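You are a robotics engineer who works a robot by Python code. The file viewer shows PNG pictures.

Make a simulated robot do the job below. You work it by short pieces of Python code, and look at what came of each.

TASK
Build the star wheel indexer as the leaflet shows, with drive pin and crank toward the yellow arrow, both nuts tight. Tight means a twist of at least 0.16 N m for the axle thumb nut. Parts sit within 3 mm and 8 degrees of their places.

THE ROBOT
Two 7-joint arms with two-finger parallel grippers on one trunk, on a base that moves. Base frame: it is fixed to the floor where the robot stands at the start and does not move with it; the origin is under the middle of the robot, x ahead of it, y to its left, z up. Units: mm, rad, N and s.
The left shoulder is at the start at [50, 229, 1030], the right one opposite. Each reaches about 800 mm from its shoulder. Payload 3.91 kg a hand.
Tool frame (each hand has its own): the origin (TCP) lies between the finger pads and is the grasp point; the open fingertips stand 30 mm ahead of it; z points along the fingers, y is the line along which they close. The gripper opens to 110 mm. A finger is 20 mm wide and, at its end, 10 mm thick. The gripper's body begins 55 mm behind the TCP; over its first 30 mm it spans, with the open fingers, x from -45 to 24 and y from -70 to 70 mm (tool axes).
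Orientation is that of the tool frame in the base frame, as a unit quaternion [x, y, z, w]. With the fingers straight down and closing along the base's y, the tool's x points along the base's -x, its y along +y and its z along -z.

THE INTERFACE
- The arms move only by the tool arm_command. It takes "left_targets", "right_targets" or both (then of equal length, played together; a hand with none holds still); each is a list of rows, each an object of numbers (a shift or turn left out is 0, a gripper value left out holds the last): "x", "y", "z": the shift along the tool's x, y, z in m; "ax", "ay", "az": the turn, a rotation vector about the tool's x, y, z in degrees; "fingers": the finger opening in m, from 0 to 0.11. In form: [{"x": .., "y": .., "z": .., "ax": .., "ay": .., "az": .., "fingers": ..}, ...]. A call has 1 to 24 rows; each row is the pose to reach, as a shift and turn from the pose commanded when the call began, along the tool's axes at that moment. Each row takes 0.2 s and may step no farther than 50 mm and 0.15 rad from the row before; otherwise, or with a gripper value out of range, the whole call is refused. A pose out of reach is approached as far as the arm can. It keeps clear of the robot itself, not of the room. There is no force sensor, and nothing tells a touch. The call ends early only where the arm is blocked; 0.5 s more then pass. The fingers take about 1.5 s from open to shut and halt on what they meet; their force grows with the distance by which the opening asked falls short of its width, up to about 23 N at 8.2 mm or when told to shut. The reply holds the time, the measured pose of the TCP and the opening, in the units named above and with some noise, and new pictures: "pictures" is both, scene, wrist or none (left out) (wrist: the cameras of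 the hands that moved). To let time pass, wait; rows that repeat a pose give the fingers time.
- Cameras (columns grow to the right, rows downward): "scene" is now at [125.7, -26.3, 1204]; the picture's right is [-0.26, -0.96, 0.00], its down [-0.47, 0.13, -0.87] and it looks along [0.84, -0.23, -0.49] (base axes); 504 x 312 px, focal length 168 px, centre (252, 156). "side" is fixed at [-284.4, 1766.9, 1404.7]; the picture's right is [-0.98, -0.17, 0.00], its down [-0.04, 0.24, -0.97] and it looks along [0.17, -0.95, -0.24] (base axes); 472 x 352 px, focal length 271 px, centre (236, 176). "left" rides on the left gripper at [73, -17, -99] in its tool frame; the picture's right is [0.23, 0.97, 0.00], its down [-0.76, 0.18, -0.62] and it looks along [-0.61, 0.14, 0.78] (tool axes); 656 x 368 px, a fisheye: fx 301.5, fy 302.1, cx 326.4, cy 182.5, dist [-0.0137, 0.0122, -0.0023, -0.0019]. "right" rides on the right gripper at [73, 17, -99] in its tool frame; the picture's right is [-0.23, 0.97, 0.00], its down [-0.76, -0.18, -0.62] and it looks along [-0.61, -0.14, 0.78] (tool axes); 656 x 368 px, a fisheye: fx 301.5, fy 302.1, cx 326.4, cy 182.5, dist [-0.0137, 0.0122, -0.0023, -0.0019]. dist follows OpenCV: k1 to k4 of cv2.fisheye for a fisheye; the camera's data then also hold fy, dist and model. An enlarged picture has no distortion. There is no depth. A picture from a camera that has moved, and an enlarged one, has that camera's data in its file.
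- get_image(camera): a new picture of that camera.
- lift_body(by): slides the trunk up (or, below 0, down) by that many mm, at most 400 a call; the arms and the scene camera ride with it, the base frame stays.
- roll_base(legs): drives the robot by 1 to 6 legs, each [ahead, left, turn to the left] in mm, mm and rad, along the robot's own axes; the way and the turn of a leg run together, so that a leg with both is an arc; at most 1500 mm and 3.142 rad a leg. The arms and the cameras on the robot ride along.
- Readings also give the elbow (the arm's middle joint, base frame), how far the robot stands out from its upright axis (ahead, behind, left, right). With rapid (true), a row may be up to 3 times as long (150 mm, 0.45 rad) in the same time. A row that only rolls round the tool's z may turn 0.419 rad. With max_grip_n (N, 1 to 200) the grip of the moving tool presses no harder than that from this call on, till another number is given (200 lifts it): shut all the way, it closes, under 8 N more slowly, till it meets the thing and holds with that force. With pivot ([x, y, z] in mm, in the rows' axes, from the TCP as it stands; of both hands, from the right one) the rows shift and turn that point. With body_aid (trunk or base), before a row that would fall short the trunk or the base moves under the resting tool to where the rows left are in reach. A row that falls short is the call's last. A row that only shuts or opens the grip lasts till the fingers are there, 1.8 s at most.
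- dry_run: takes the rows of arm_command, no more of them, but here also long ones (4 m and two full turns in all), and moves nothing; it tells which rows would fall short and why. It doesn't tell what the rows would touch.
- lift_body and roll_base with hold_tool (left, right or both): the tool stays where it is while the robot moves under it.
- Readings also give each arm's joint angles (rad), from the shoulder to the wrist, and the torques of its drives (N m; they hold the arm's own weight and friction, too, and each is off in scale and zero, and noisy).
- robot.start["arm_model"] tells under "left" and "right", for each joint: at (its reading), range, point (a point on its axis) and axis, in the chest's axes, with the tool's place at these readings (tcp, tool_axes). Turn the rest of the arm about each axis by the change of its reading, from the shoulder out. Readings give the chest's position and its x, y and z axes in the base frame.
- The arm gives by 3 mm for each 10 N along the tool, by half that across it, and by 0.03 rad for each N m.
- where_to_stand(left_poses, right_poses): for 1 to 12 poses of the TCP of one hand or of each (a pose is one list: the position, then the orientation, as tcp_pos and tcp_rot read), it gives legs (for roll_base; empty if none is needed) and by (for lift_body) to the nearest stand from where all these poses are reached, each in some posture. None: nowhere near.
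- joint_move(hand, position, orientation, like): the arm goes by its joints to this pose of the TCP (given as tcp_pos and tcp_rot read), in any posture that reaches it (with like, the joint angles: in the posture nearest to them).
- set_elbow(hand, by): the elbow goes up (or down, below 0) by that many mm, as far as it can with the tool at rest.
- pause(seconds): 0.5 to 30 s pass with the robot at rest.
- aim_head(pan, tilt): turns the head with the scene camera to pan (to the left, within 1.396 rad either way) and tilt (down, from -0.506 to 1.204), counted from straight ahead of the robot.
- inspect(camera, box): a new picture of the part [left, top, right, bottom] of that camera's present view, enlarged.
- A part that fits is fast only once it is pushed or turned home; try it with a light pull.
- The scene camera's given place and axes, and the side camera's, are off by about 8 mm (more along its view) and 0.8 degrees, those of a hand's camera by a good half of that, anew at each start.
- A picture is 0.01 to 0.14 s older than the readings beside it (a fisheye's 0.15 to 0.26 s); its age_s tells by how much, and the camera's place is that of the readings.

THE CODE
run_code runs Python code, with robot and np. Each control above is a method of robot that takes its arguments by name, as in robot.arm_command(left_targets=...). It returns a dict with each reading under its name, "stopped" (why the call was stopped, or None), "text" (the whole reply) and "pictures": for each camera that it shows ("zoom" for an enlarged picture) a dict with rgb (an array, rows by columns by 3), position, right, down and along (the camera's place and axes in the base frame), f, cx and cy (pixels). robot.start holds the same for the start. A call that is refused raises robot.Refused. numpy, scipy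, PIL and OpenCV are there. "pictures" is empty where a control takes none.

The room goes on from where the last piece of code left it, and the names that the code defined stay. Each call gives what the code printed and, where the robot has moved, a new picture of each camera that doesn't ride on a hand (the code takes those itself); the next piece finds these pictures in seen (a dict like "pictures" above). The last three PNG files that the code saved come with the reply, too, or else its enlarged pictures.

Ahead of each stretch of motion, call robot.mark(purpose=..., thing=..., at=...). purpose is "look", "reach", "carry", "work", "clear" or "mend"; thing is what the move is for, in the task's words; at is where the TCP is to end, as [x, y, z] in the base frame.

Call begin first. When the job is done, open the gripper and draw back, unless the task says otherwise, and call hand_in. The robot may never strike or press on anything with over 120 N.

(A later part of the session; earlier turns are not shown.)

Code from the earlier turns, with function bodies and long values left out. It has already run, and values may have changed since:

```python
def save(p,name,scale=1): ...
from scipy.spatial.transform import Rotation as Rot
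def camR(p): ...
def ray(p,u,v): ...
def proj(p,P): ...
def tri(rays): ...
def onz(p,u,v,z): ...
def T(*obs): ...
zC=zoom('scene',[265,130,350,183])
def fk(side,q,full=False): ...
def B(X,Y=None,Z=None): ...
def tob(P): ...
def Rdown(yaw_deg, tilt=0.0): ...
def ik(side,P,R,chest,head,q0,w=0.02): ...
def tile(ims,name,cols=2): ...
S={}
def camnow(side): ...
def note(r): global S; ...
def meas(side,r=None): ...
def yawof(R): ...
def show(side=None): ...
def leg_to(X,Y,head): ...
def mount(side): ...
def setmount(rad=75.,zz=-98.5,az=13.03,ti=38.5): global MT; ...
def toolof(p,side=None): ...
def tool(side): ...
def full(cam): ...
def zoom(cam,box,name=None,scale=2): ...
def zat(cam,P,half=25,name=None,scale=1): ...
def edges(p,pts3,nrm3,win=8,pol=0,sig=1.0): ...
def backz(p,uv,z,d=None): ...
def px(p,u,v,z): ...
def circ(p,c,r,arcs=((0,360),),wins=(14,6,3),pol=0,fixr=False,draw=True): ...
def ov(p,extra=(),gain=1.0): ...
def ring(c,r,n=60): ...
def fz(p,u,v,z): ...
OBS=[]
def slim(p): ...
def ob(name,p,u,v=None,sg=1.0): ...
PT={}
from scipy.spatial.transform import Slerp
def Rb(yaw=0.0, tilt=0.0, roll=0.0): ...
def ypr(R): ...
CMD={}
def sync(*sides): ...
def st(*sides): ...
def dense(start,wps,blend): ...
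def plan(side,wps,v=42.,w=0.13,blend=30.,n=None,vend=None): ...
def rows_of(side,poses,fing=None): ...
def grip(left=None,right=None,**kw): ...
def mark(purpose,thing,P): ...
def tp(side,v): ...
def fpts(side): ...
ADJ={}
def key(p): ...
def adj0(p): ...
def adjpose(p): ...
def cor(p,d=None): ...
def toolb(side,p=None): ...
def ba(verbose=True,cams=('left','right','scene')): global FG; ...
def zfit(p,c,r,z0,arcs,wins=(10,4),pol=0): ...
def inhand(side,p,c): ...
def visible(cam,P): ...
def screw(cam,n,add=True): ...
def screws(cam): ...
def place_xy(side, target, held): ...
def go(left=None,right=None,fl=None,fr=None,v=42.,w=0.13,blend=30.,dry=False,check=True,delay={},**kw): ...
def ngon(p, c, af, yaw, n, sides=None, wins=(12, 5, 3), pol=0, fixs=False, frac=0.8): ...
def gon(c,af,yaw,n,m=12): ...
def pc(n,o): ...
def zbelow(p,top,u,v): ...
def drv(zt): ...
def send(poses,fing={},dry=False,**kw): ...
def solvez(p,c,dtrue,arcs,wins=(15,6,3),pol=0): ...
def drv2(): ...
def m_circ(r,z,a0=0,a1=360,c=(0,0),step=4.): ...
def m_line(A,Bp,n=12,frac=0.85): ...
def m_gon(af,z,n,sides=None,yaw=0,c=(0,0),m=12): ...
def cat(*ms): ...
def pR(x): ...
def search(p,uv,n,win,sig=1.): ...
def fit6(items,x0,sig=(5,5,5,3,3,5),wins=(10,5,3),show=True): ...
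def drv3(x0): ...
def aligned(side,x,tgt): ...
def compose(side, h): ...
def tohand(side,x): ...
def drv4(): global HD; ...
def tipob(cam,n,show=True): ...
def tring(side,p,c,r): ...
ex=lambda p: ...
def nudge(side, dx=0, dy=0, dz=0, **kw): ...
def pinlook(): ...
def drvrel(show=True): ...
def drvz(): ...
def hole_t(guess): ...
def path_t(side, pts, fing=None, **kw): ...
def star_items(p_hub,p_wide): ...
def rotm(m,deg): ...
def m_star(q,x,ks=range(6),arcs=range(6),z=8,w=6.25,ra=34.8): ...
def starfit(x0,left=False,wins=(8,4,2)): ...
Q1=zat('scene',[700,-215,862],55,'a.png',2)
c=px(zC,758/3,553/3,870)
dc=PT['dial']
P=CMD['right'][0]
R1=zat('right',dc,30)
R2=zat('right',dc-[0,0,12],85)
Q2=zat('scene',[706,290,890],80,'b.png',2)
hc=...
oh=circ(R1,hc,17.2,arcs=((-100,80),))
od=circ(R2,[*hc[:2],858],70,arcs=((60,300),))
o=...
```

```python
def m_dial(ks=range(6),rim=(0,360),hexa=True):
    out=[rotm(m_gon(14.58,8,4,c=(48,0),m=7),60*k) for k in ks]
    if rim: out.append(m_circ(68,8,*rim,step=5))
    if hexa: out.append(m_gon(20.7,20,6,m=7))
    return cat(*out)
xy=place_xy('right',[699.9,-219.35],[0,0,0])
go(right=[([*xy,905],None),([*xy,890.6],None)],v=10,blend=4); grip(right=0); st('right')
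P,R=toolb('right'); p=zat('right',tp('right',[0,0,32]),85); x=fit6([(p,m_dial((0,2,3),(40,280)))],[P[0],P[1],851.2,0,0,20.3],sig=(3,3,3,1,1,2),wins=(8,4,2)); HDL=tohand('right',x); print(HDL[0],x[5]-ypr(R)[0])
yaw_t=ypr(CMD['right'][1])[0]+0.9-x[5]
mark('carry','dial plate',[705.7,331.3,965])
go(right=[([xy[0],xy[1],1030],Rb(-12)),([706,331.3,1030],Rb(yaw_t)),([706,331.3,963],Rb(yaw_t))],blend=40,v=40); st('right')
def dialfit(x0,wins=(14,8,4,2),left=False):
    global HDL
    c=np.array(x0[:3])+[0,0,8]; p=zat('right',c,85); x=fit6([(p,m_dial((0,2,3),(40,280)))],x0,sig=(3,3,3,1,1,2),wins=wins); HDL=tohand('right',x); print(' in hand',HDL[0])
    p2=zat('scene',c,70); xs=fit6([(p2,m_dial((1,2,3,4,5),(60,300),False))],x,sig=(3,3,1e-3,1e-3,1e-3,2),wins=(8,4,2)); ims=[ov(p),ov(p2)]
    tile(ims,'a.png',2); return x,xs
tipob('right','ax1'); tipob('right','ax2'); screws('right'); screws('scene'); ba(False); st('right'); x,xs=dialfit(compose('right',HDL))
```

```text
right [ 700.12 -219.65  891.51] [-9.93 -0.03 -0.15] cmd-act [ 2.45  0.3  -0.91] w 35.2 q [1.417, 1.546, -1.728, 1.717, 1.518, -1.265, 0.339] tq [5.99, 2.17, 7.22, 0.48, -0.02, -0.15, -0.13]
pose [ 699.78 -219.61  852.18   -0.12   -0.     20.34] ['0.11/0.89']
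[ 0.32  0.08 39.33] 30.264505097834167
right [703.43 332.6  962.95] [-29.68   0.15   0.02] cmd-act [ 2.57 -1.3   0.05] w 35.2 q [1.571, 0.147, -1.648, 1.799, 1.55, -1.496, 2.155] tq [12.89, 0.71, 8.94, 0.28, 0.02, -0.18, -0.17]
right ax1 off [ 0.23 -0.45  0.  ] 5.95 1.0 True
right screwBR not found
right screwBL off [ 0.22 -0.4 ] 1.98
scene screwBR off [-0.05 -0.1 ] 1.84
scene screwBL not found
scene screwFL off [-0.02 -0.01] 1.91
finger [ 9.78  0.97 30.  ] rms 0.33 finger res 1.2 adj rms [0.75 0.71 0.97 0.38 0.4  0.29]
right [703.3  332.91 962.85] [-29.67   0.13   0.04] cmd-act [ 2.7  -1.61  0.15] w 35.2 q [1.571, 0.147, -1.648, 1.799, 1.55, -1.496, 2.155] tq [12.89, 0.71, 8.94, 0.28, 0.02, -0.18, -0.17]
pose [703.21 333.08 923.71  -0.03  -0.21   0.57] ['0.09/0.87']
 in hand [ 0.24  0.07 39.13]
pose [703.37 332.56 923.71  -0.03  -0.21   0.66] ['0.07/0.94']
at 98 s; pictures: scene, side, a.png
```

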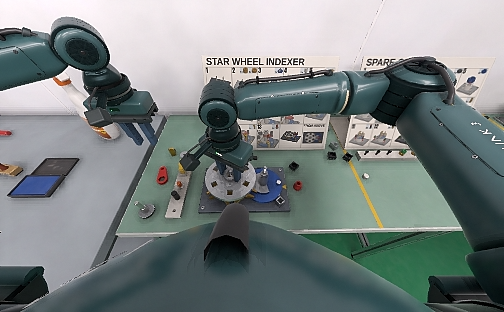

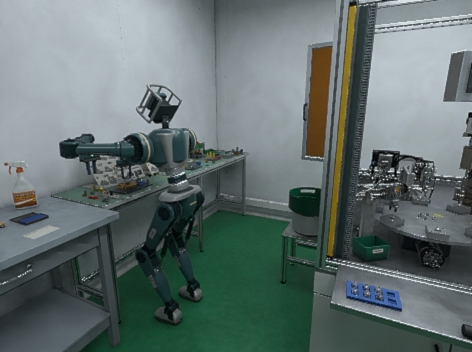

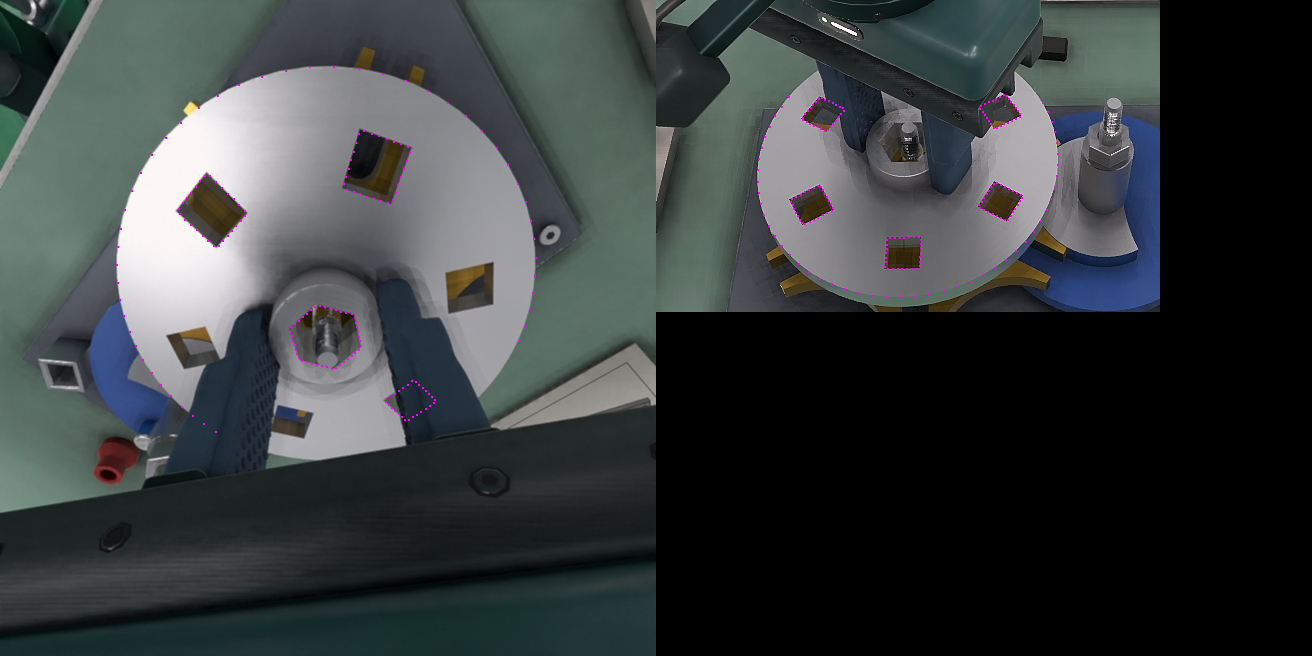

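```python
w=aligned('right',[703.3,332.8,923.7,-0.03,-0.2,0.6],[705.65,331.2,917.7,0,0,0.9])
go(right=[w],v=3); tipob('right','ax1'); screws('right'); screw('scene','screwBR'); screw('scene','screwFL'); ba(False); st('right'); x,xs=dialfit(compose('right',HDL))
```

```text
right ax1 off [-0.18  0.7   0.  ] 5.93 0.98 True
right screwBR not found
right screwBL off [-0.23  0.53] 1.96
scene screwBR off [-0.03  0.11] 1.83
scene screwFL off [-0.02  0.06] 1.91
finger [ 9.78  0.96 30.  ] rms 0.32 finger res 1.3 adj rms [0.74 0.72 0.96 0.38 0.4  0.29]
right [707.2  328.86 957.66] [-29.59  -0.22  -0.22] cmd-act [ 1.29  0.83 -0.67] w 35.2 q [1.559, 0.157, -1.655, 1.789, 1.546, -1.491, 2.135] tq [12.34, 0.85, 8.58, -0.01, -0.16, -0.03, -0.17]
pose [706.83 328.99 918.44  -0.07   0.23   0.64] ['0.07/0.89']
 in hand [ 0.23  0.08 39.21]
pose [706.68 328.93 918.44  -0.07   0.23   0.7 ] ['0.10/0.95']
at 99 s; pictures: scene, side, a.png
```

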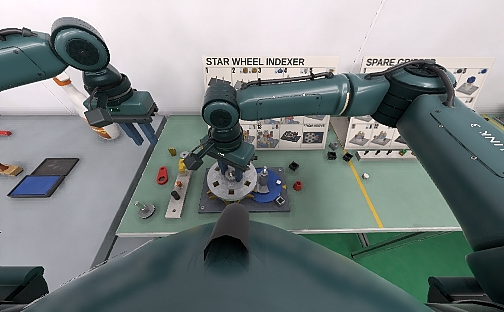

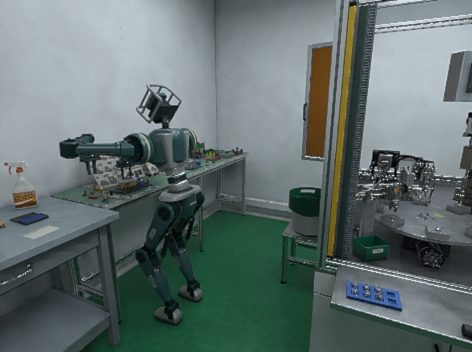

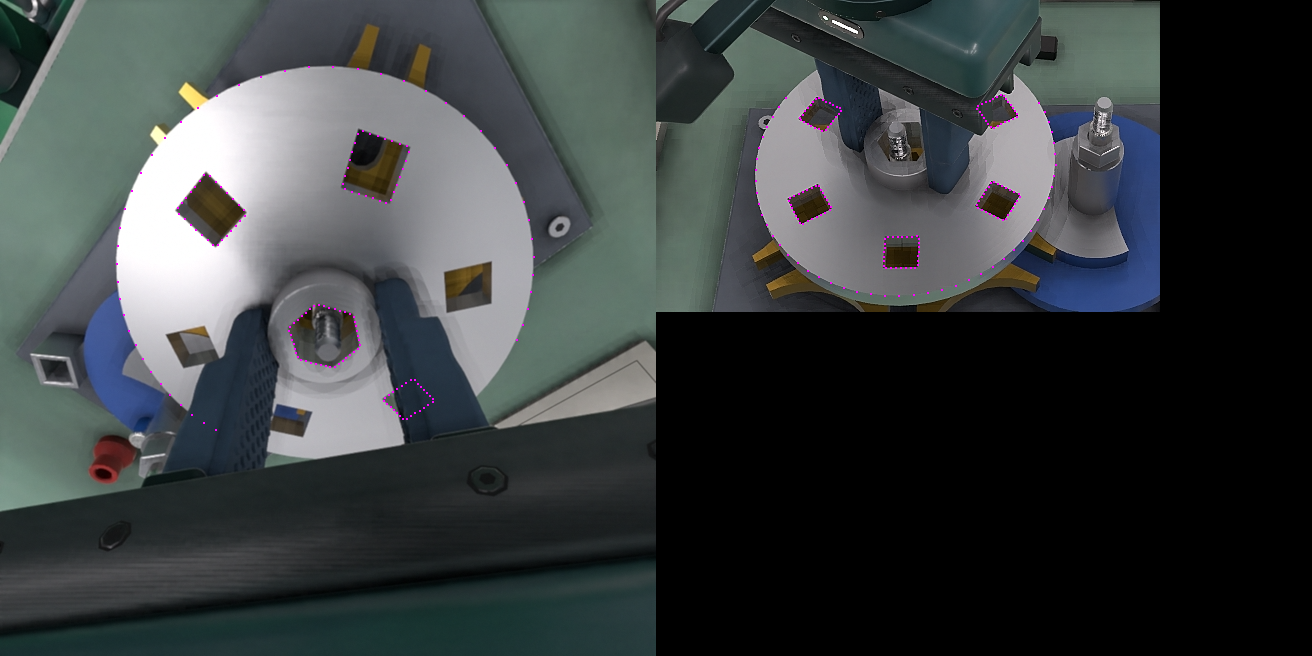

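```python
def slow(side,d,n=8,R=None,**kw): # bench-frame shift with a smooth profile
    P,R0_=CMD[side]; t=(1-np.cos(np.pi*np.arange(1,n+1)/n))/2; sl=Slerp([0,1],Rot.from_matrix([R0_,R0_ if R is None else R]))
    return send({side:[(P+np.array(d,float)*k,sl(min(k,1)).as_matrix()) for k in t]},**kw)
slow('right',[-1.1,2.25,-0.8],8); tipob('right','ax1'); screws('right'); ba(False); st('right'); x,xs=dialfit(compose('right',HDL))
```

```text
right ax1 off [-0.06  0.72  0.  ] 5.95 1.0 True
right screwBR not found
right screwBL off [-0.17  0.95] 1.98
finger [ 9.77  0.95 30.  ] rms 0.32 finger res 1.4 adj rms [0.74 0.75 0.95 0.39 0.4  0.3 ]
right [706.45 331.08 957.47] [-29.58  -0.24  -0.21] cmd-act [ 0.94  0.86 -1.28] w 35.2 q [1.557, 0.152, -1.655, 1.785, 1.546, -1.491, 2.138] tq [12.62, 0.74, 8.85, 0.3, -0.04, -0.11, -0.14]
pose [706.1  331.2  918.24  -0.04   0.25   0.65] ['0.08/0.88']
 in hand [ 0.2   0.08 39.23]
pose [705.8  331.09 918.24  -0.04   0.25   0.74] ['0.13/0.94']
at 101 s; pictures: scene, side, a.png
```

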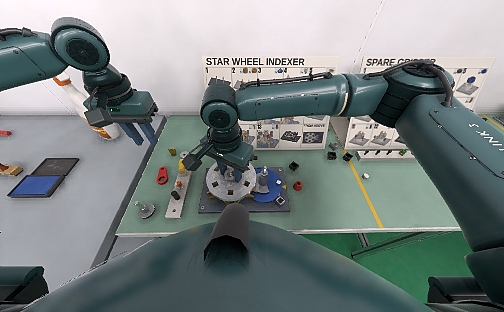

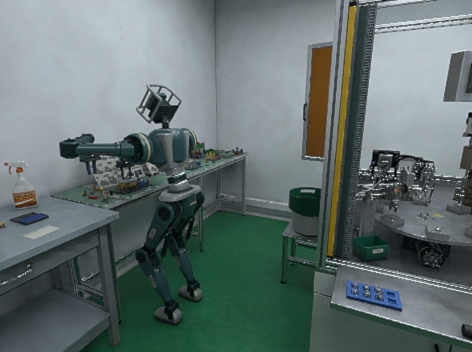

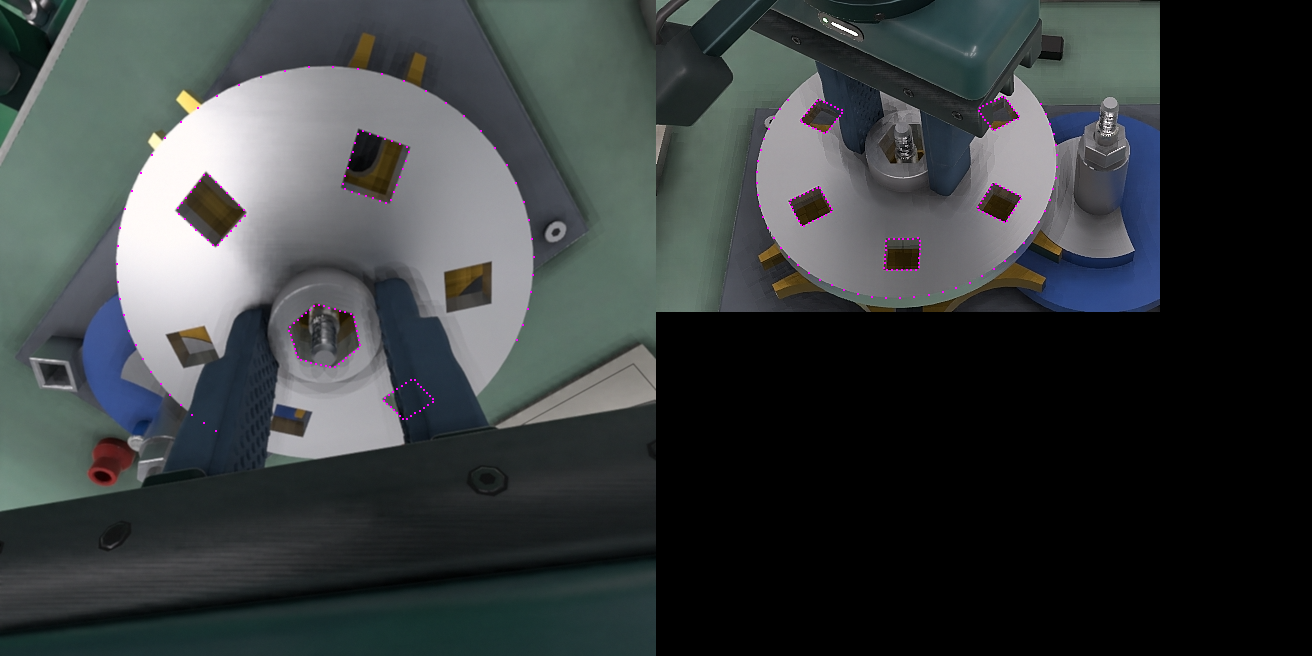

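```python
slow('right',[-0.25,0.05,-5.5],8); tipob('right','ax1'); screws('right'); ba(False); st('right'); x,xs=dialfit(compose('right',HDL))
```

```text
right ax1 off [-0.81 -0.08  0.  ] 7.24 0.53 False
right screwBR not found
right screwBL off [-1.14  0.19] 1.98
finger [ 9.77  0.95 30.  ] rms 0.32 finger res 1.4 adj rms [0.77 0.74 0.94 0.38 0.42 0.3 ]
right [706.24 331.57 951.64] [-29.69  -0.16  -0.2 ] cmd-act [ 0.91  0.43 -0.95] w 35.2 q [1.546, 0.148, -1.663, 1.784, 1.532, -1.484, 2.14] tq [12.86, 0.29, 8.79, 0.48, 0.0, -0.06, -0.09]
pose [705.92 331.68 912.37  -0.06   0.23   0.53] ['0.08/0.86']
 in hand [ 0.22  0.07 39.27]
pose [705.23 331.36 912.37  -0.06   0.23   0.68] ['0.13/0.92']
at 103 s; pictures: scene, side, a.png
```

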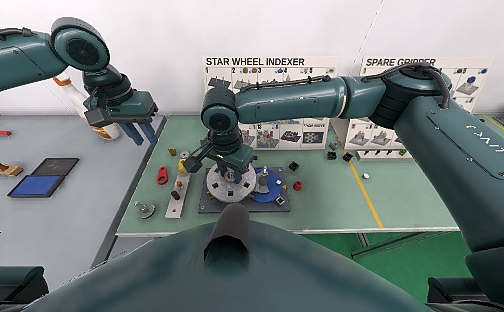

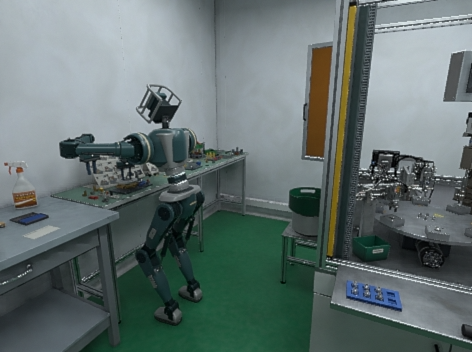

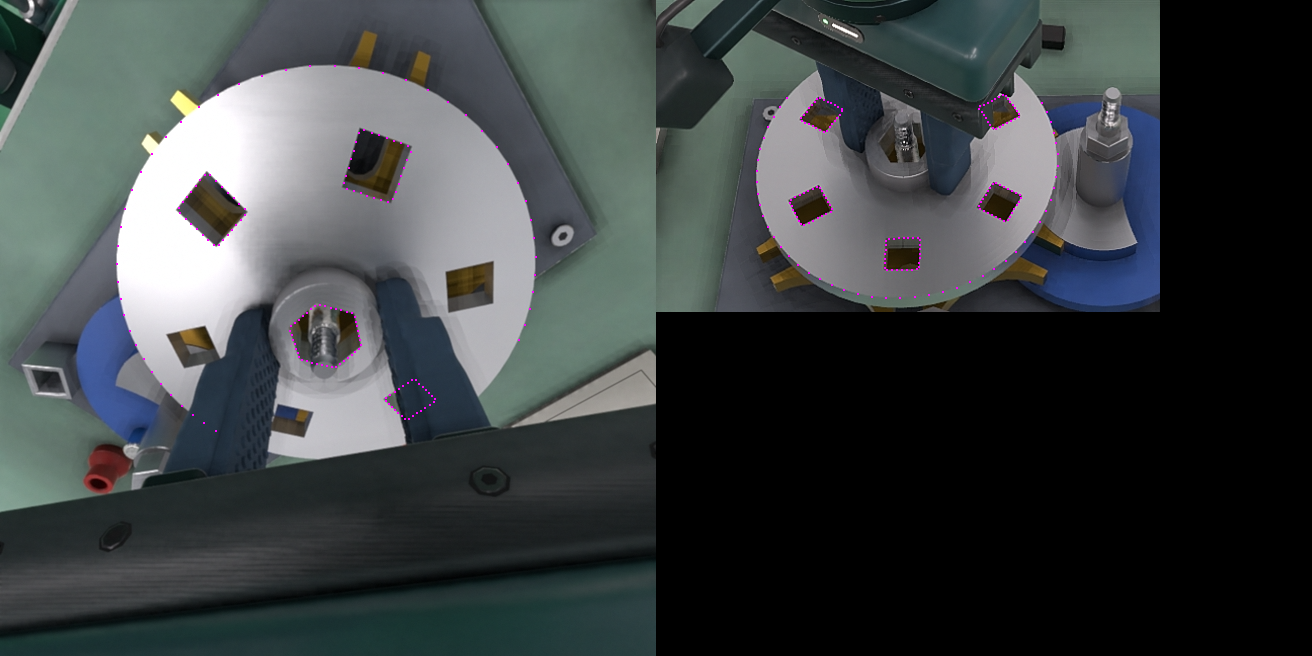

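```python
slow('right',[0,0,-10.5],6); st('right'); x,xs=dialfit(compose('right',HDL))
```

```text
right [706.46 332.4  943.95] [-29.53  -0.16  -0.18] cmd-act [ 0.68 -0.41 -3.76] w 35.2 q [1.534, 0.147, -1.674, 1.778, 1.517, -1.475, 2.138] tq [10.17, -0.91, 6.24, -0.23, -0.18, 0.54, -0.12]
pose [706.17 332.52 904.66  -0.05   0.18   0.69] ['0.09/0.87']
 in hand [ 0.2   0.07 39.29]
pose [705.74 331.52 904.66  -0.05   0.18   0.72] ['0.11/0.91']
at 104 s; pictures: scene, side, a.png
```

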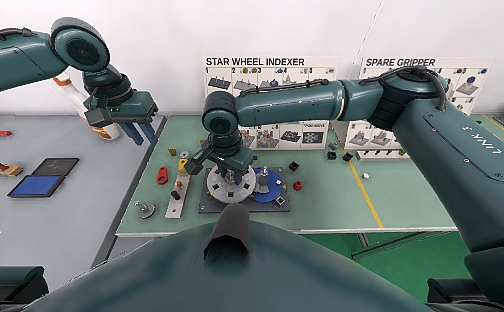

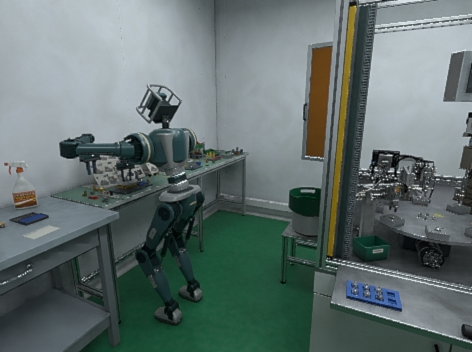

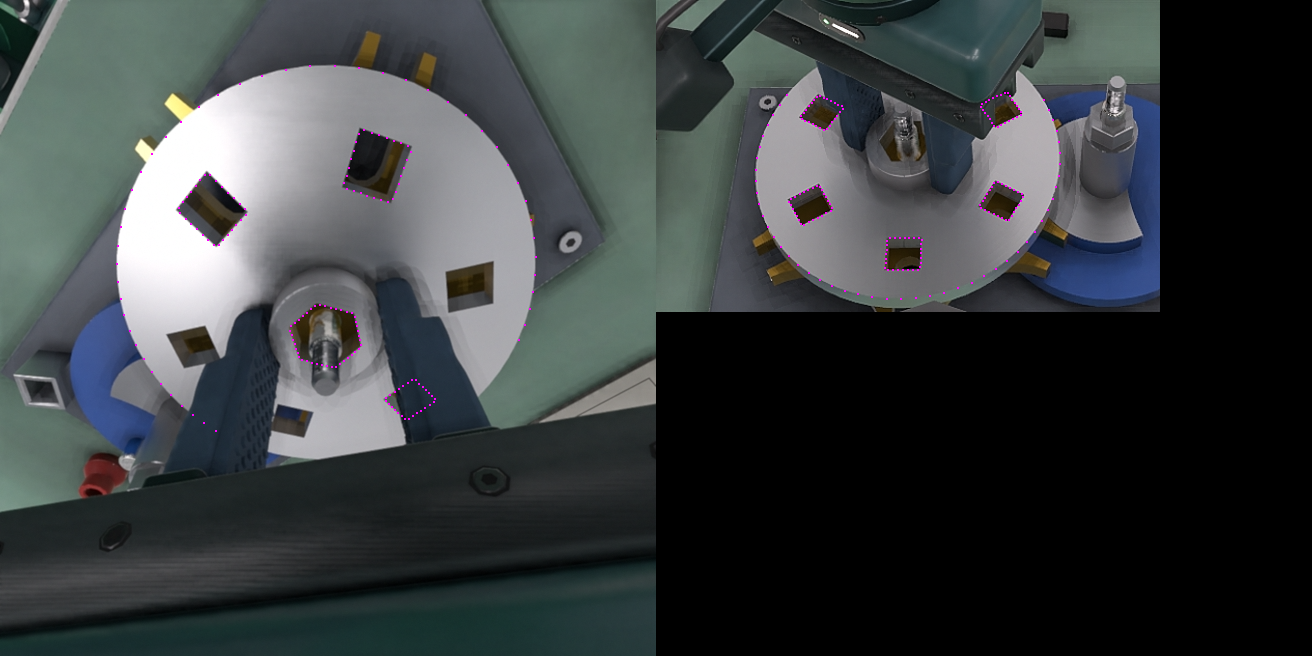

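```python
slow('right',[0,0,2.5],2); mark('clear','dial plate',[706,331,1020]); grip(right=48); sync('right')
x,xs=dialfit([705.7,331.3,904.5,0,0,0.7]); DX=np.array([705.65,331.25,904.5,0,0,0.7])
n1=np.mean([PT['n1c%d'%i] for i in range(4)],0); d=PT['n1c1']-PT['n1c0']+PT['n1c2']-PT['n1c3']; y1=np.degrees(np.arctan2(d[1],d[0])); print(n1,y1)
P=CMD['right'][0]; mark('reach','nest',[n1[0],n1[1],915])
go(right=[([P[0],P[1],1020],Rb(-29)),([765,160,1020],Rb(-44)),([n1[0],n1[1],975],Rb(y1-90)),([n1[0],n1[1],916],Rb(y1-90))],fr=(34,0.35),blend=30); st('right')
U1=zat('right',n1,24); save({'rgb':ov(U1,[],1.6)},'a.png')
```

```text
pose [706.24 332.86 905.06   0.03   0.12   0.52] ['0.08/0.92']
 in hand [ 0.16 -0.02 39.44]
pose [705.45 331.48 905.06   0.03   0.12   0.82] ['0.12/0.87']
[780.93 133.92 871.85] 43.585031180463105
right [780.83 133.52 914.2 ] [-46.32   0.22  -0.06] cmd-act [0.1  0.41 1.8 ] w 34.4 q [1.473, 0.705, -1.688, 1.845, 1.447, -1.421, 1.948] tq [11.51, 0.31, 7.36, 0.53, -0.07, -0.03, -0.12]
at 108 s; pictures: scene, side, a.png
```

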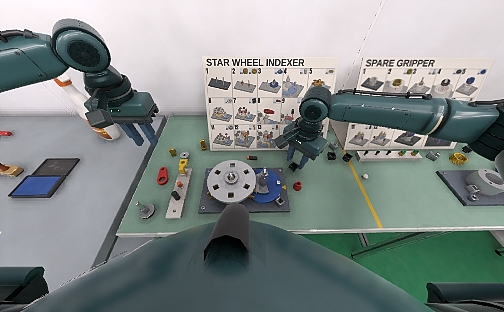

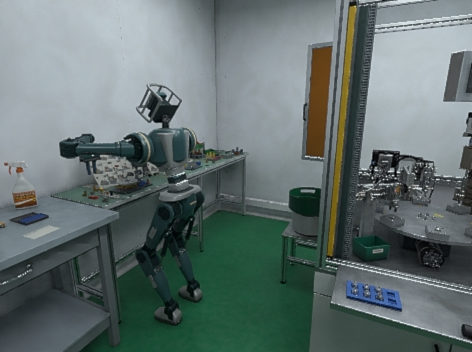

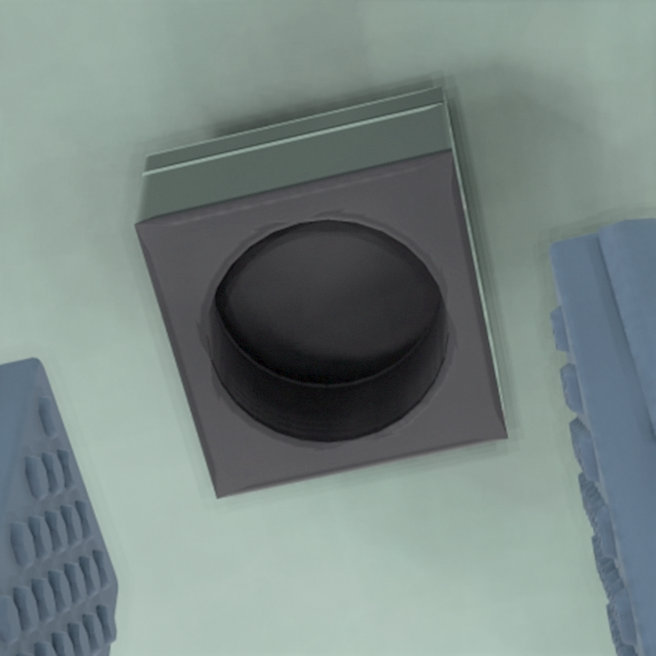

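```python
screws('right'); tipob('right','ax2')
for uv in ((136,224),(451,150),(507,438),(217,497)):
    q=px(U1,*uv,872); i=int(np.argmin([np.linalg.norm(q-PT['n1c%d'%i]) for i in range(4)])); ob('n1c%d'%i,U1,uv,sg=2)
ba(['n1c0','n1c1','n1c2','n1c3']); st('right')
o=ngon(U1,px(U1,328,328,872),24,-46.4,4); pc('top',o); o2=circ(U1,o['c'],9,wins=(8,4)); pc('pocket',o2)
t=px(U1,451,150,872); print('bottom',zbelow(U1,t,444,86),'line',zbelow(U1,t,445,101))
save({'rgb':ov(U1,[],1.6)},'a.png')
```

```text
right screwBR off [0.03 0.46] 1.99
left [-3.85  0.66  3.96  6.43 -4.37 -1.91] +- [0.18 0.2  0.36 1.23 1.03 0.66]
right [-0.84  5.44  3.69  6.48 -4.11  2.23] +- [0.19 0.22 0.37 1.28 1.06 0.73]
scene [ 8.97 -4.2  -1.92  5.09  8.15 -7.32] +- [0.63 0.76 0.54 1.51 1.17 0.84]
finger [ 9.77  0.93 30.  ] rms 0.34 finger res 1.4 adj rms [0.76 0.74 0.94 0.39 0.42 0.29]
  n1c0 [764.17 134.38 871.27] +- [0.26 0.24 0.53] [0.7, 1.4, 1.3, 0.7]
  n1c1 [781.33 150.86 871.55] +- [0.27 0.24 0.52] [0.7, 0.5, 0.1, 0.7]
  n1c2 [797.74 133.62 871.58] +- [0.29 0.25 0.55] [0.3, 0.5, 0.1, 0.4]
  n1c3 [780.62 117.33 871.56] +- [0.29 0.25 0.56] [0.6, 0.7, 2.2, 0.7]
right [780.83 133.17 914.51] [-46.31   0.24  -0.07] cmd-act [0.1  0.75 1.49] w 34.4 q [1.473, 0.705, -1.688, 1.845, 1.447, -1.421, 1.948] tq [11.51, 0.31, 7.36, 0.53, -0.07, -0.03, -0.12]
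top [780.7  134.35 872.  ] d=23.82 yaw=-46.29 mad=0.04 inl=1.00
pocket [780.87 134.19 872.  ] d=18.32  mad=0.02 inl=0.96
bottom 858.9201834287956 line 862.1236251674128
at 108 s; pictures: a.png
```

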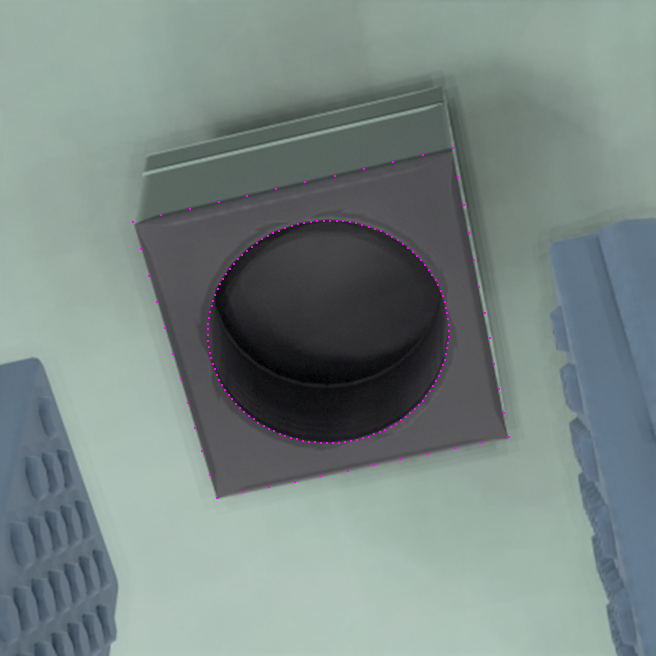

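```python
NP=9.19
def m_nest(): return cat(m_circ(NP,13,step=5),m_gon(23.9,13,4,(0,2),m=12))
def nest_on_bench(side,c,yaw,gain=1.6):
    p=zat(side,[c[0],c[1],871.5],26); x=fit6([(p,cat(m_circ(NP,13,step=5),m_gon(23.9,13,4)))],[c[0],c[1],858.5,0,0,yaw],sig=(5,5,1e-3,1e-3,1e-3,5),wins=(30,15,8,4,2)); return x,p
HN={}
def nest_held(side,first=False):
    P,R=toolb(side); p=zat(side,tp(side,[0,0,24]),20)
    x0=np.r_[P[0],P[1],858.5,0,0,ypr(R)[0]] if first else compose(side,HN[side])
    x=fit6([(p,m_nest())],x0,sig=(3,3,0.3,0.02,0.02,1),wins=(20,10,4,2) if first else (6,3,2)); HN[side]=tohand(side,x); print(' nest in hand',HN[side][0],round(x[5]-ypr(R)[0],2)); return x,p
def hole(k,x=None):
    x=DX if x is None else x; a=np.radians(60*k); return x[:3]+pR(x)@[48*np.cos(a),48*np.sin(a),8]
FILLED=[]
def hidden(side,W,held=14):
    P,R=toolb(side); q=cor(full(side)); c=(q['position']-P)@R; T=(W-P)@R; w=S[side+'_width']/2; out=np.zeros(len(W),bool)
    for t in np.linspace(0.02,1,60):
        X=T+(c-T)*t
        out|=(abs(X[:,0])<12)&(abs(X[:,1])<w+np.where(X[:,2]>0,13,19))&(X[:,2]<32)&(X[:,2]>-56)&((abs(X[:,1])>w-1.5)|((X[:,2]>15)&(held>0)))
        out|=(X[:,0]<26)&(X[:,2]<-53)&(abs(X[:,1])<72)
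        if held: out|=(abs(X[:,0])<held)&(abs(X[:,1])<held)&(X[:,2]>15)&(X[:,2]<42)
        Xw=P+X@R.T
        for k in FILLED: out|=(np.linalg.norm(Xw[:,:2]-hole(k)[:2],axis=1)<18)&(Xw[:,2]<927)
        out|=(np.linalg.norm(Xw[:,:2]-DX[:2],axis=1)<19)&(Xw[:,2]<925.5)&(W[:,2]<920)|(np.linalg.norm(Xw[:,:2]-DX[:2],axis=1)<6)&(Xw[:,2]<953)
        out|=(np.linalg.norm(Xw[:,:2]-[706.5,241.3],axis=1)<13)&(Xw[:,2]<970)
    return out
def dial_rel(side,held=14):
    m=m_dial([k for k in range(6) if k not in FILLED],(0,360),False); W=m[0]@pR(DX).T+DX[:3]; ok=~hidden(side,W,held); f=full(side); uv=proj(cor(f),W); ok&=(uv[:,1]>2)
    uv=uv[ok]; c=(uv.min(0)+uv.max(0))/2; h=(uv.max(0)-uv.min(0)).max()/2+4
    p=zoom(side,[max(0,round(c[0]-h)),max(0,round(c[1]-h)),min(656,round(c[0]+h)),min(368,round(c[1]+h))])
    x=fit6([(p,(m[0][ok],m[1][ok]))],DX,sig=(3,3,3,.3,.3,2),wins=(14,8,4,2)); return x,p
def nest_err(side,k):
    xn,p=nest_held(side); xd,p2=dial_rel(side); e=hole(k,xd)-(xn[:3]+pR(xn)@[0,0,-7.5]); dy=(xd[5]+60*k-xn[5]+45)%90-45
    print(' >> to hole',e,'dyaw %.2f'%dy,'tilt',xn[3:5]-xd[3:5]); tile([ov(p,[],1.6),ov(p2)],'a.png'); return e,dy
def grip_nest(side,x):
    P,R=toolb(side); xy=place_xy(side,x[:2],[0,0,0]); dz=CMD[side][0][2]-P[2]; dy=(x[5]-ypr(R)[0]+45)%90-45
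    R2=Rot.from_euler('z',dy,degrees=True).as_matrix()@CMD[side][1]
    go(**{side:[([*xy,905+dz],R2),([*xy,891+dz],None)]},v=9,blend=4); grip(**{side:0}); st(side); return nest_held(side,True)
x,p=nest_on_bench('right',n1,-46.3); xn,p=grip_nest('right',x)
h=hole(0); P=CMD['right'][0]; mark('carry','nest',[h[0],h[1],958])
go(right=[([P[0],P[1],1000],None),([765,h[1],1000],Rb(0.7)),([h[0],h[1],985],Rb(0.7)),([h[0],h[1],959],None)],blend=25,v=36); st('right')
e,dy=nest_err('right',0)
```

```text
pose [781.05 133.97 858.5    0.     0.   -46.32] ['0.25/0.95']
right [779.97 133.37 891.45] [-46.41   0.15  -0.06] cmd-act [1.18 1.36 1.04] w 23.4 q [1.429, 0.698, -1.705, 1.826, 1.403, -1.382, 1.946] tq [11.5, 1.02, 7.37, 0.94, -0.02, -0.12, -0.14]
pose [779.9  133.64 859.9    0.     0.   -46.91] ['0.24/0.83']
 nest in hand [ 0.33  0.17 31.55] -0.5
right [751.22 330.38 956.91] [ 0.69 -0.24 -0.04] cmd-act [2.42 1.46 2.09] w 23.4 q [1.527, 0.143, -1.625, 1.627, 1.529, -1.515, 1.457] tq [12.78, -0.1, 7.68, 0.16, -0.09, -0.06, -0.08]
pose [750.81 330.5  925.28   0.01   0.38   0.56] ['0.27/0.96']
 nest in hand [ 0.28  0.15 31.63] -0.13
pose [705.2  332.45 902.23   0.    -0.01   0.73] ['0.07/1.00']
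 >> to hole [ 2.43  2.55 -7.54] dyaw 0.17 tilt [0.   0.39]
at 113 s; pictures: scene, side, a.png
```

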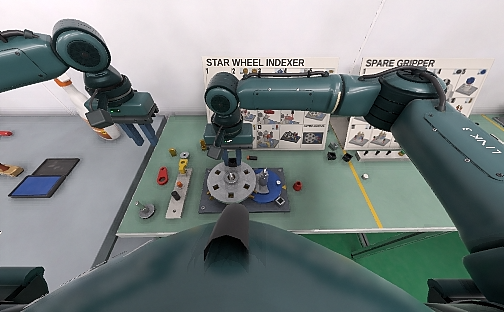

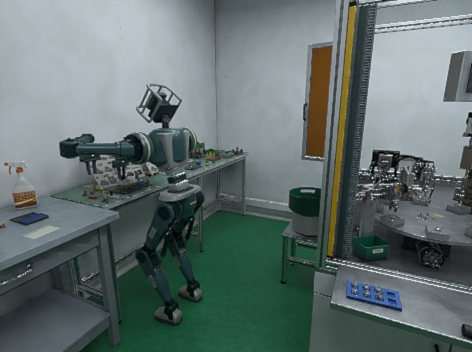

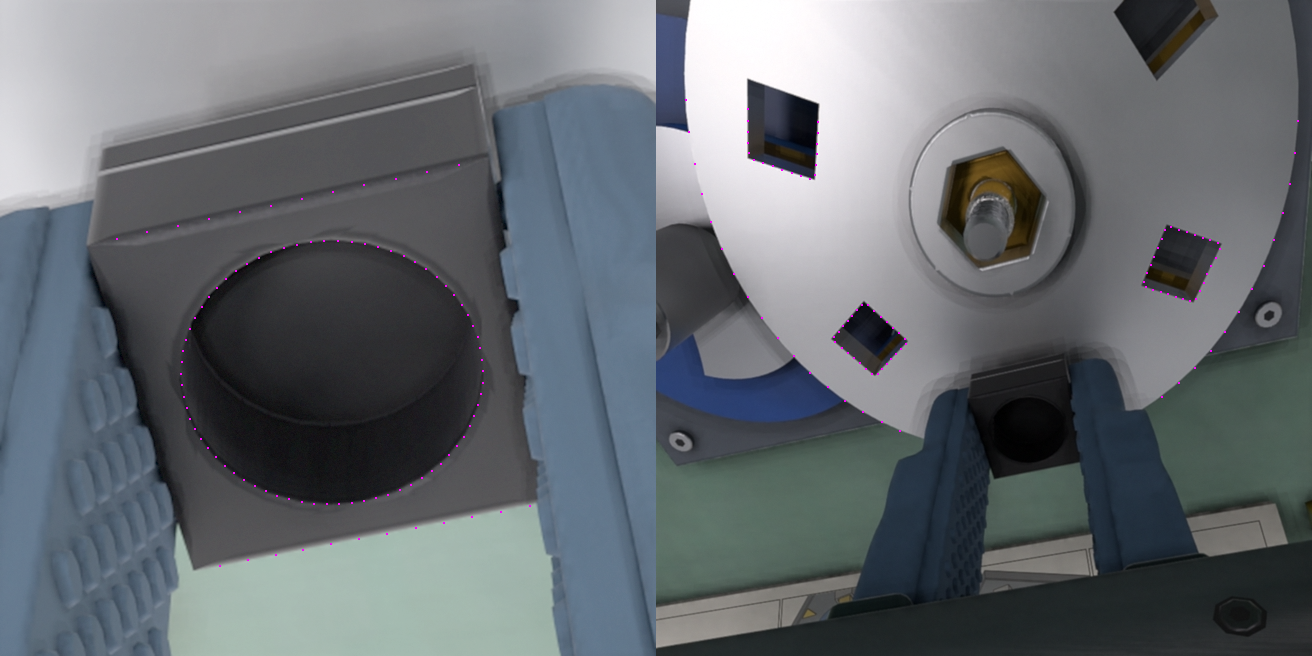

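```python
print(meas('right')[0][2],toolof(full('right'))[0][2])
tipob('right','ax1'); tipob('right','ax2'); screws('right'); ba(False); st('right'); e,dy=nest_err('right',0)
p=zat('scene',hole(0)+[0,0,10],30); xs=fit6([(p,m_nest())],compose('right',HN['right']),sig=(3,3,1e-3,.02,.02,1),wins=(8,4,2))
p2=zat('scene',DX[:3]+[0,0,8],70); xs=fit6([(p2,m_dial((1,2,3,4,5),(60,300),False))],DX,sig=(3,3,1e-3,1e-3,1e-3,2),wins=(8,4,2)); xs=fit6([(p2,m_dial((1,2,3,4,5),(60,300),False))],DX,sig=(3,3,3,1e-3,1e-3,2),wins=(8,4,2))
tile([ov(p,[],1.5),ov(p2)],'a.png')
```

```text
956.9 957.0064946746003
right ax1 off [-1.66  1.09  0.  ] 6.86 0.74 False
numpy/_core/fromnumeric.py:3860: RuntimeWarning: Mean of empty slice.
  return _methods._mean(a, axis=axis, dtype=dtype,
numpy/_core/_methods.py:144: RuntimeWarning: invalid value encountered in scalar divide
  ret = ret.dtype.type(ret / rcount)
right ax2 off [ 10727.59 -18802.31      0.  ] 43296.29 0.0 False
right screwBR off [-1.86  2.24] 1.94
right screwBL off [-1.74 -0.08] 1.96
finger [ 9.77  0.93 30.  ] rms 0.34 finger res 1.4 adj rms [0.8  0.74 1.12 0.41 0.46 0.29]
right [752.07 329.98 958.51] [ 0.69 -0.17 -0.1 ] cmd-act [1.57 1.86 0.49] w 23.4 q [1.527, 0.143, -1.625, 1.627, 1.529, -1.515, 1.457] tq [12.78, -0.1, 7.68, 0.16, -0.09, -0.06, -0.08]
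pose [751.73 330.07 926.84  -0.04   0.31   0.83] ['0.27/0.95']
 nest in hand [ 0.25  0.15 31.67] 0.15
pose [706.13 331.97 903.85  -0.02  -0.03   0.73] ['0.09/1.00']
 >> to hole [ 2.43  2.52 -7.47] dyaw -0.10 tilt [-0.02  0.35]
pose [750.04 329.59 926.84  -0.04   0.31   0.61] ['0.36/0.85']
pose [705.79 331.59 904.5    0.     0.     0.78] ['0.09/1.00']
pose [705.88 331.61 904.33   0.     0.     0.78] ['0.09/1.00']
at 113 s; pictures: a.png
```

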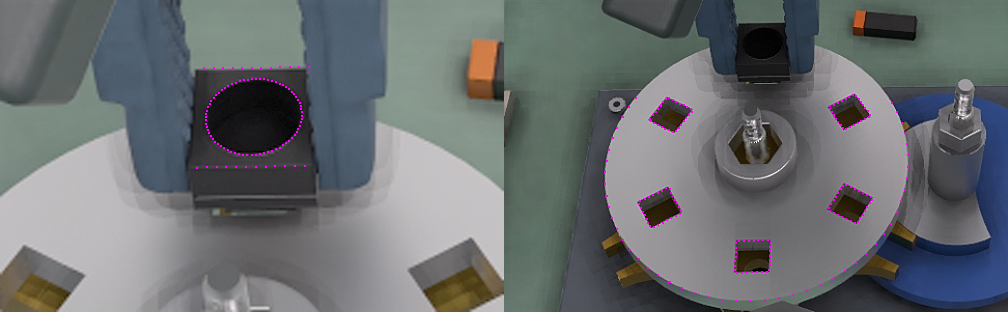

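```python
p=zat('scene',hole(0)+[0,0,12],22); xn=compose('right',HN['right']); xn[:3]+=np.array([705.79,331.59,904.5])-[706.13,331.97,903.85]
mm=cat(m_nest(),m_gon(23.9,0,4,(2,)),m_gon(14,-7.5,4,(2,)))
ex=[mm[0]@pR(xn).T+xn[:3], m_dial((0,),None,False)[0]@pR([0,0,0,0,0,.78]).T+[705.79,331.59,904.5], fpts('right')+[-.34,-.38,.65]]
im=ov(p,ex,1.5); save({'rgb':im},'a.png',3); print(cor(p)['position'])
```

```text
[ 460.94  282.8  1322.22]
at 113 s; pictures: a.png
```

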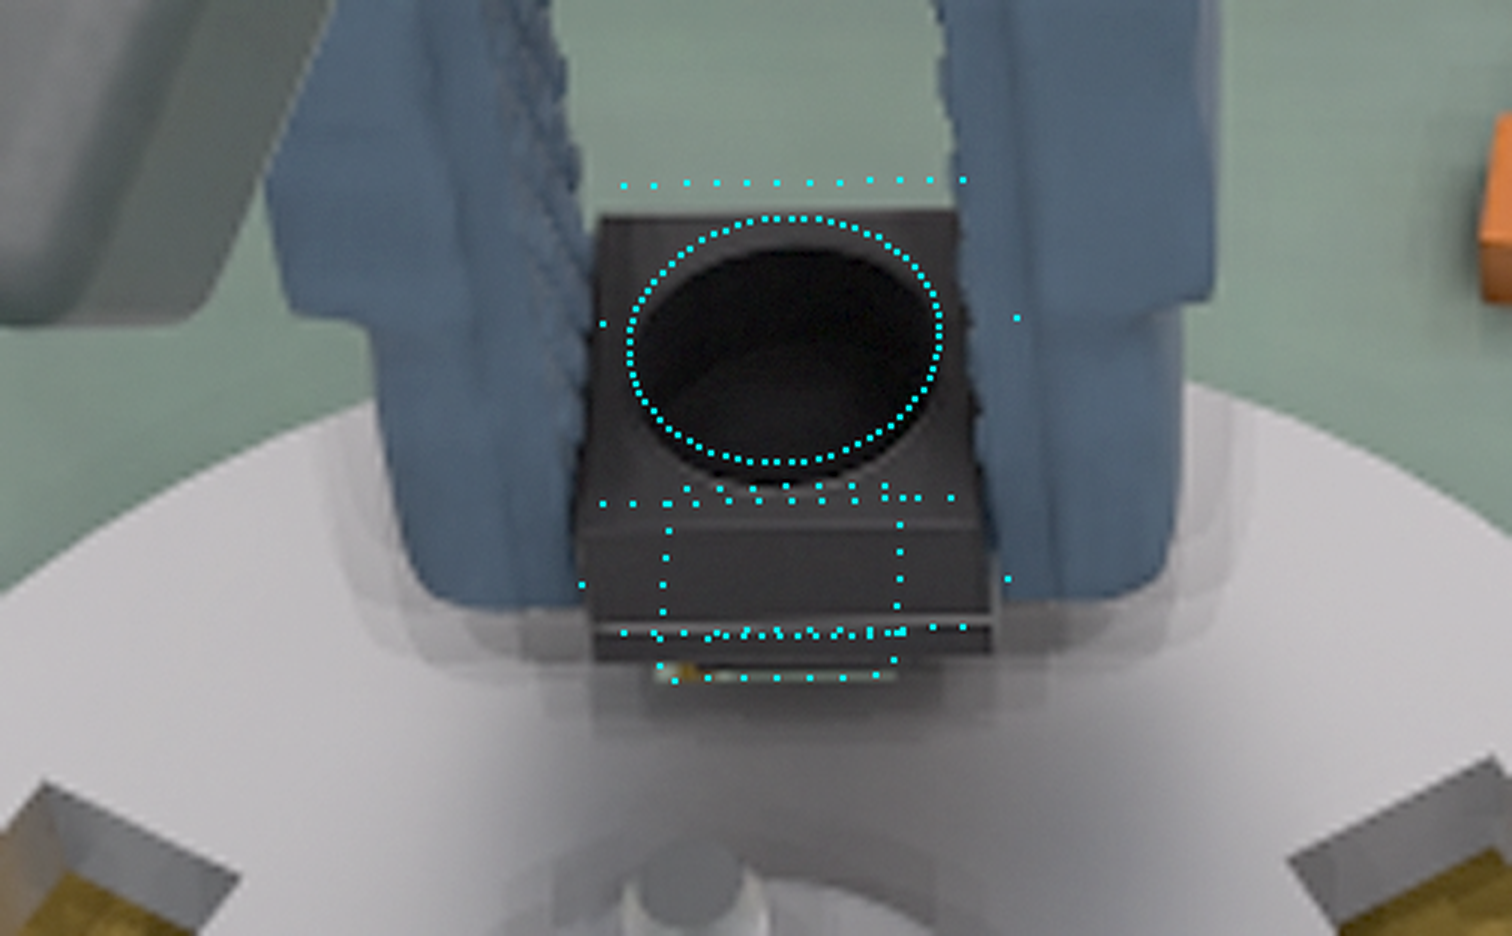

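```python
k=key(full('right')); OBS[:]=[o for o in OBS if key(o[1])!=k]; ADJ.pop(k,None)
note(robot.pause(seconds=0.5)); st('right'); e,dy=nest_err('right',0); screws('right')
```

```text
right [751.28 330.51 957.35] [ 0.68 -0.18  0.02] cmd-act [2.37 1.32 1.65] w 23.4 q [1.527, 0.143, -1.623, 1.627, 1.529, -1.515, 1.459] tq [13.09, 0.26, 7.96, 0.12, 0.0, -0.1, -0.13]
pose [750.95 330.68 925.65   0.07   0.33   0.93] ['0.32/0.97']
 nest in hand [ 0.23  0.16 31.7 ] 0.26
pose [705.39 332.29 904.78   0.02  -0.03   0.78] ['0.07/1.00']
 >> to hole [ 2.48  2.25 -5.35] dyaw -0.15 tilt [0.06 0.35]
right screwBR off [-0.34 -0.07] 1.97
right screwBL off [-0.4  0.8] 1.98
at 114 s; pictures: scene, side, a.png
```

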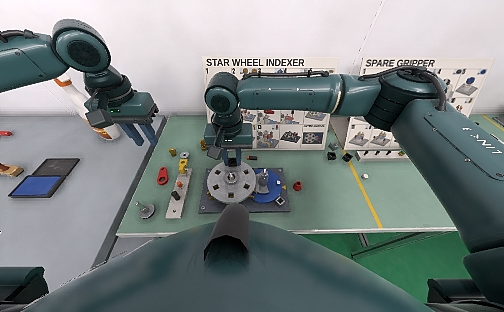

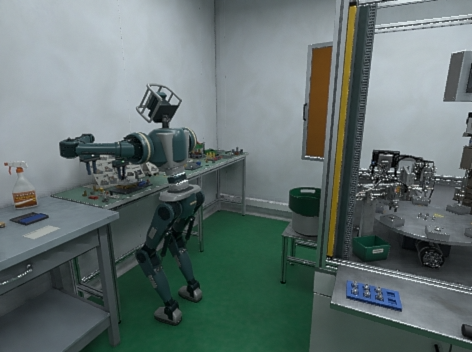

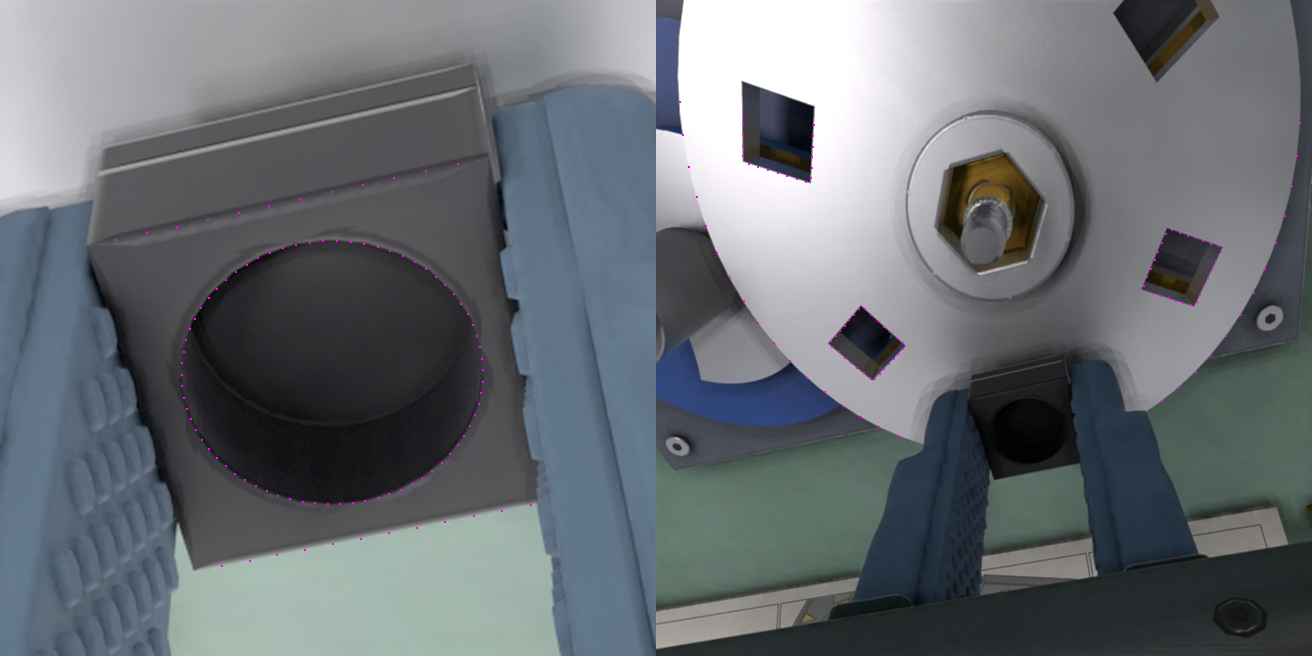

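```python
def plan(side,wps,v=42.,w=0.13,blend=30.,n=None):
    P,R=dense(CMD[side],wps,blend)
    ds=np.maximum(np.linalg.norm(np.diff(P,axis=0),axis=1)/v,(R[:-1].inv()*R[1:]).magnitude()/w); s=np.r_[0,np.cumsum(ds+1e-9)]; L=s[-1]
    tail=[0.008,0.06,0.25,0.55,0.85] if v>20 else [0.04,0.25,0.65]; head=[0.35,0.8]
    need=max(len(tail)+1,int(np.ceil(L+len(tail)-sum(tail)+len(head)-sum(head))))
    if n is None: return need
    vel=np.ones(n); vel[:2]=head
    for i,t in enumerate(tail): vel[n-1-i]=min(vel[n-1-i],t)
    t=np.cumsum(vel)/vel.sum()*L; u=np.interp(t,s,np.arange(len(s))); sl=Slerp(np.arange(len(s)),R)
    return [(np.array([np.interp(k,np.arange(len(s)),P[:,j]) for j in range(3)]),sl(min(k,len(s)-1)).as_matrix()) for k in u]
NP=9.235
def m_nest(): return cat(m_circ(NP,13,step=5),m_gon(24.0,13,4,(0,2),m=12))
def yawed(side,dy): return Rot.from_euler('z',dy,degrees=True).as_matrix()@CMD[side][1]
e,dy=nest_err('right',0)
slow('right',[e[0],e[1],e[2]+1.2],9); st('right'); e,dy=nest_err('right',0)
```

```text
pose [751.26 330.61 925.09   0.07   0.33   0.93] ['0.34/0.97']
 nest in hand [-0.08  0.09 32.26] 0.25
pose [705.39 332.29 904.78   0.02  -0.02   0.78] ['0.07/1.00']
 >> to hole [ 2.16  2.32 -4.79] dyaw -0.15 tilt [0.05 0.35]
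right [755.32 333.42 954.64] [ 0.69 -0.21 -0.01] cmd-act [0.49 0.73 0.77] w 23.4 q [1.529, 0.131, -1.641, 1.6, 1.531, -1.499, 1.447] tq [12.38, -0.12, 7.72, -0.14, -0.07, -0.09, -0.11]
pose [755.29 333.5  922.37   0.04   0.36   0.96] ['0.30/0.98']
 nest in hand [-0.09  0.09 32.27] 0.27
pose [705.51 333.11 904.4    0.    -0.02   0.81] ['0.07/1.00']
 >> to hole [-1.74  0.28 -2.45] dyaw -0.15 tilt [0.03 0.38]
at 116 s; pictures: scene, side, a.png
```

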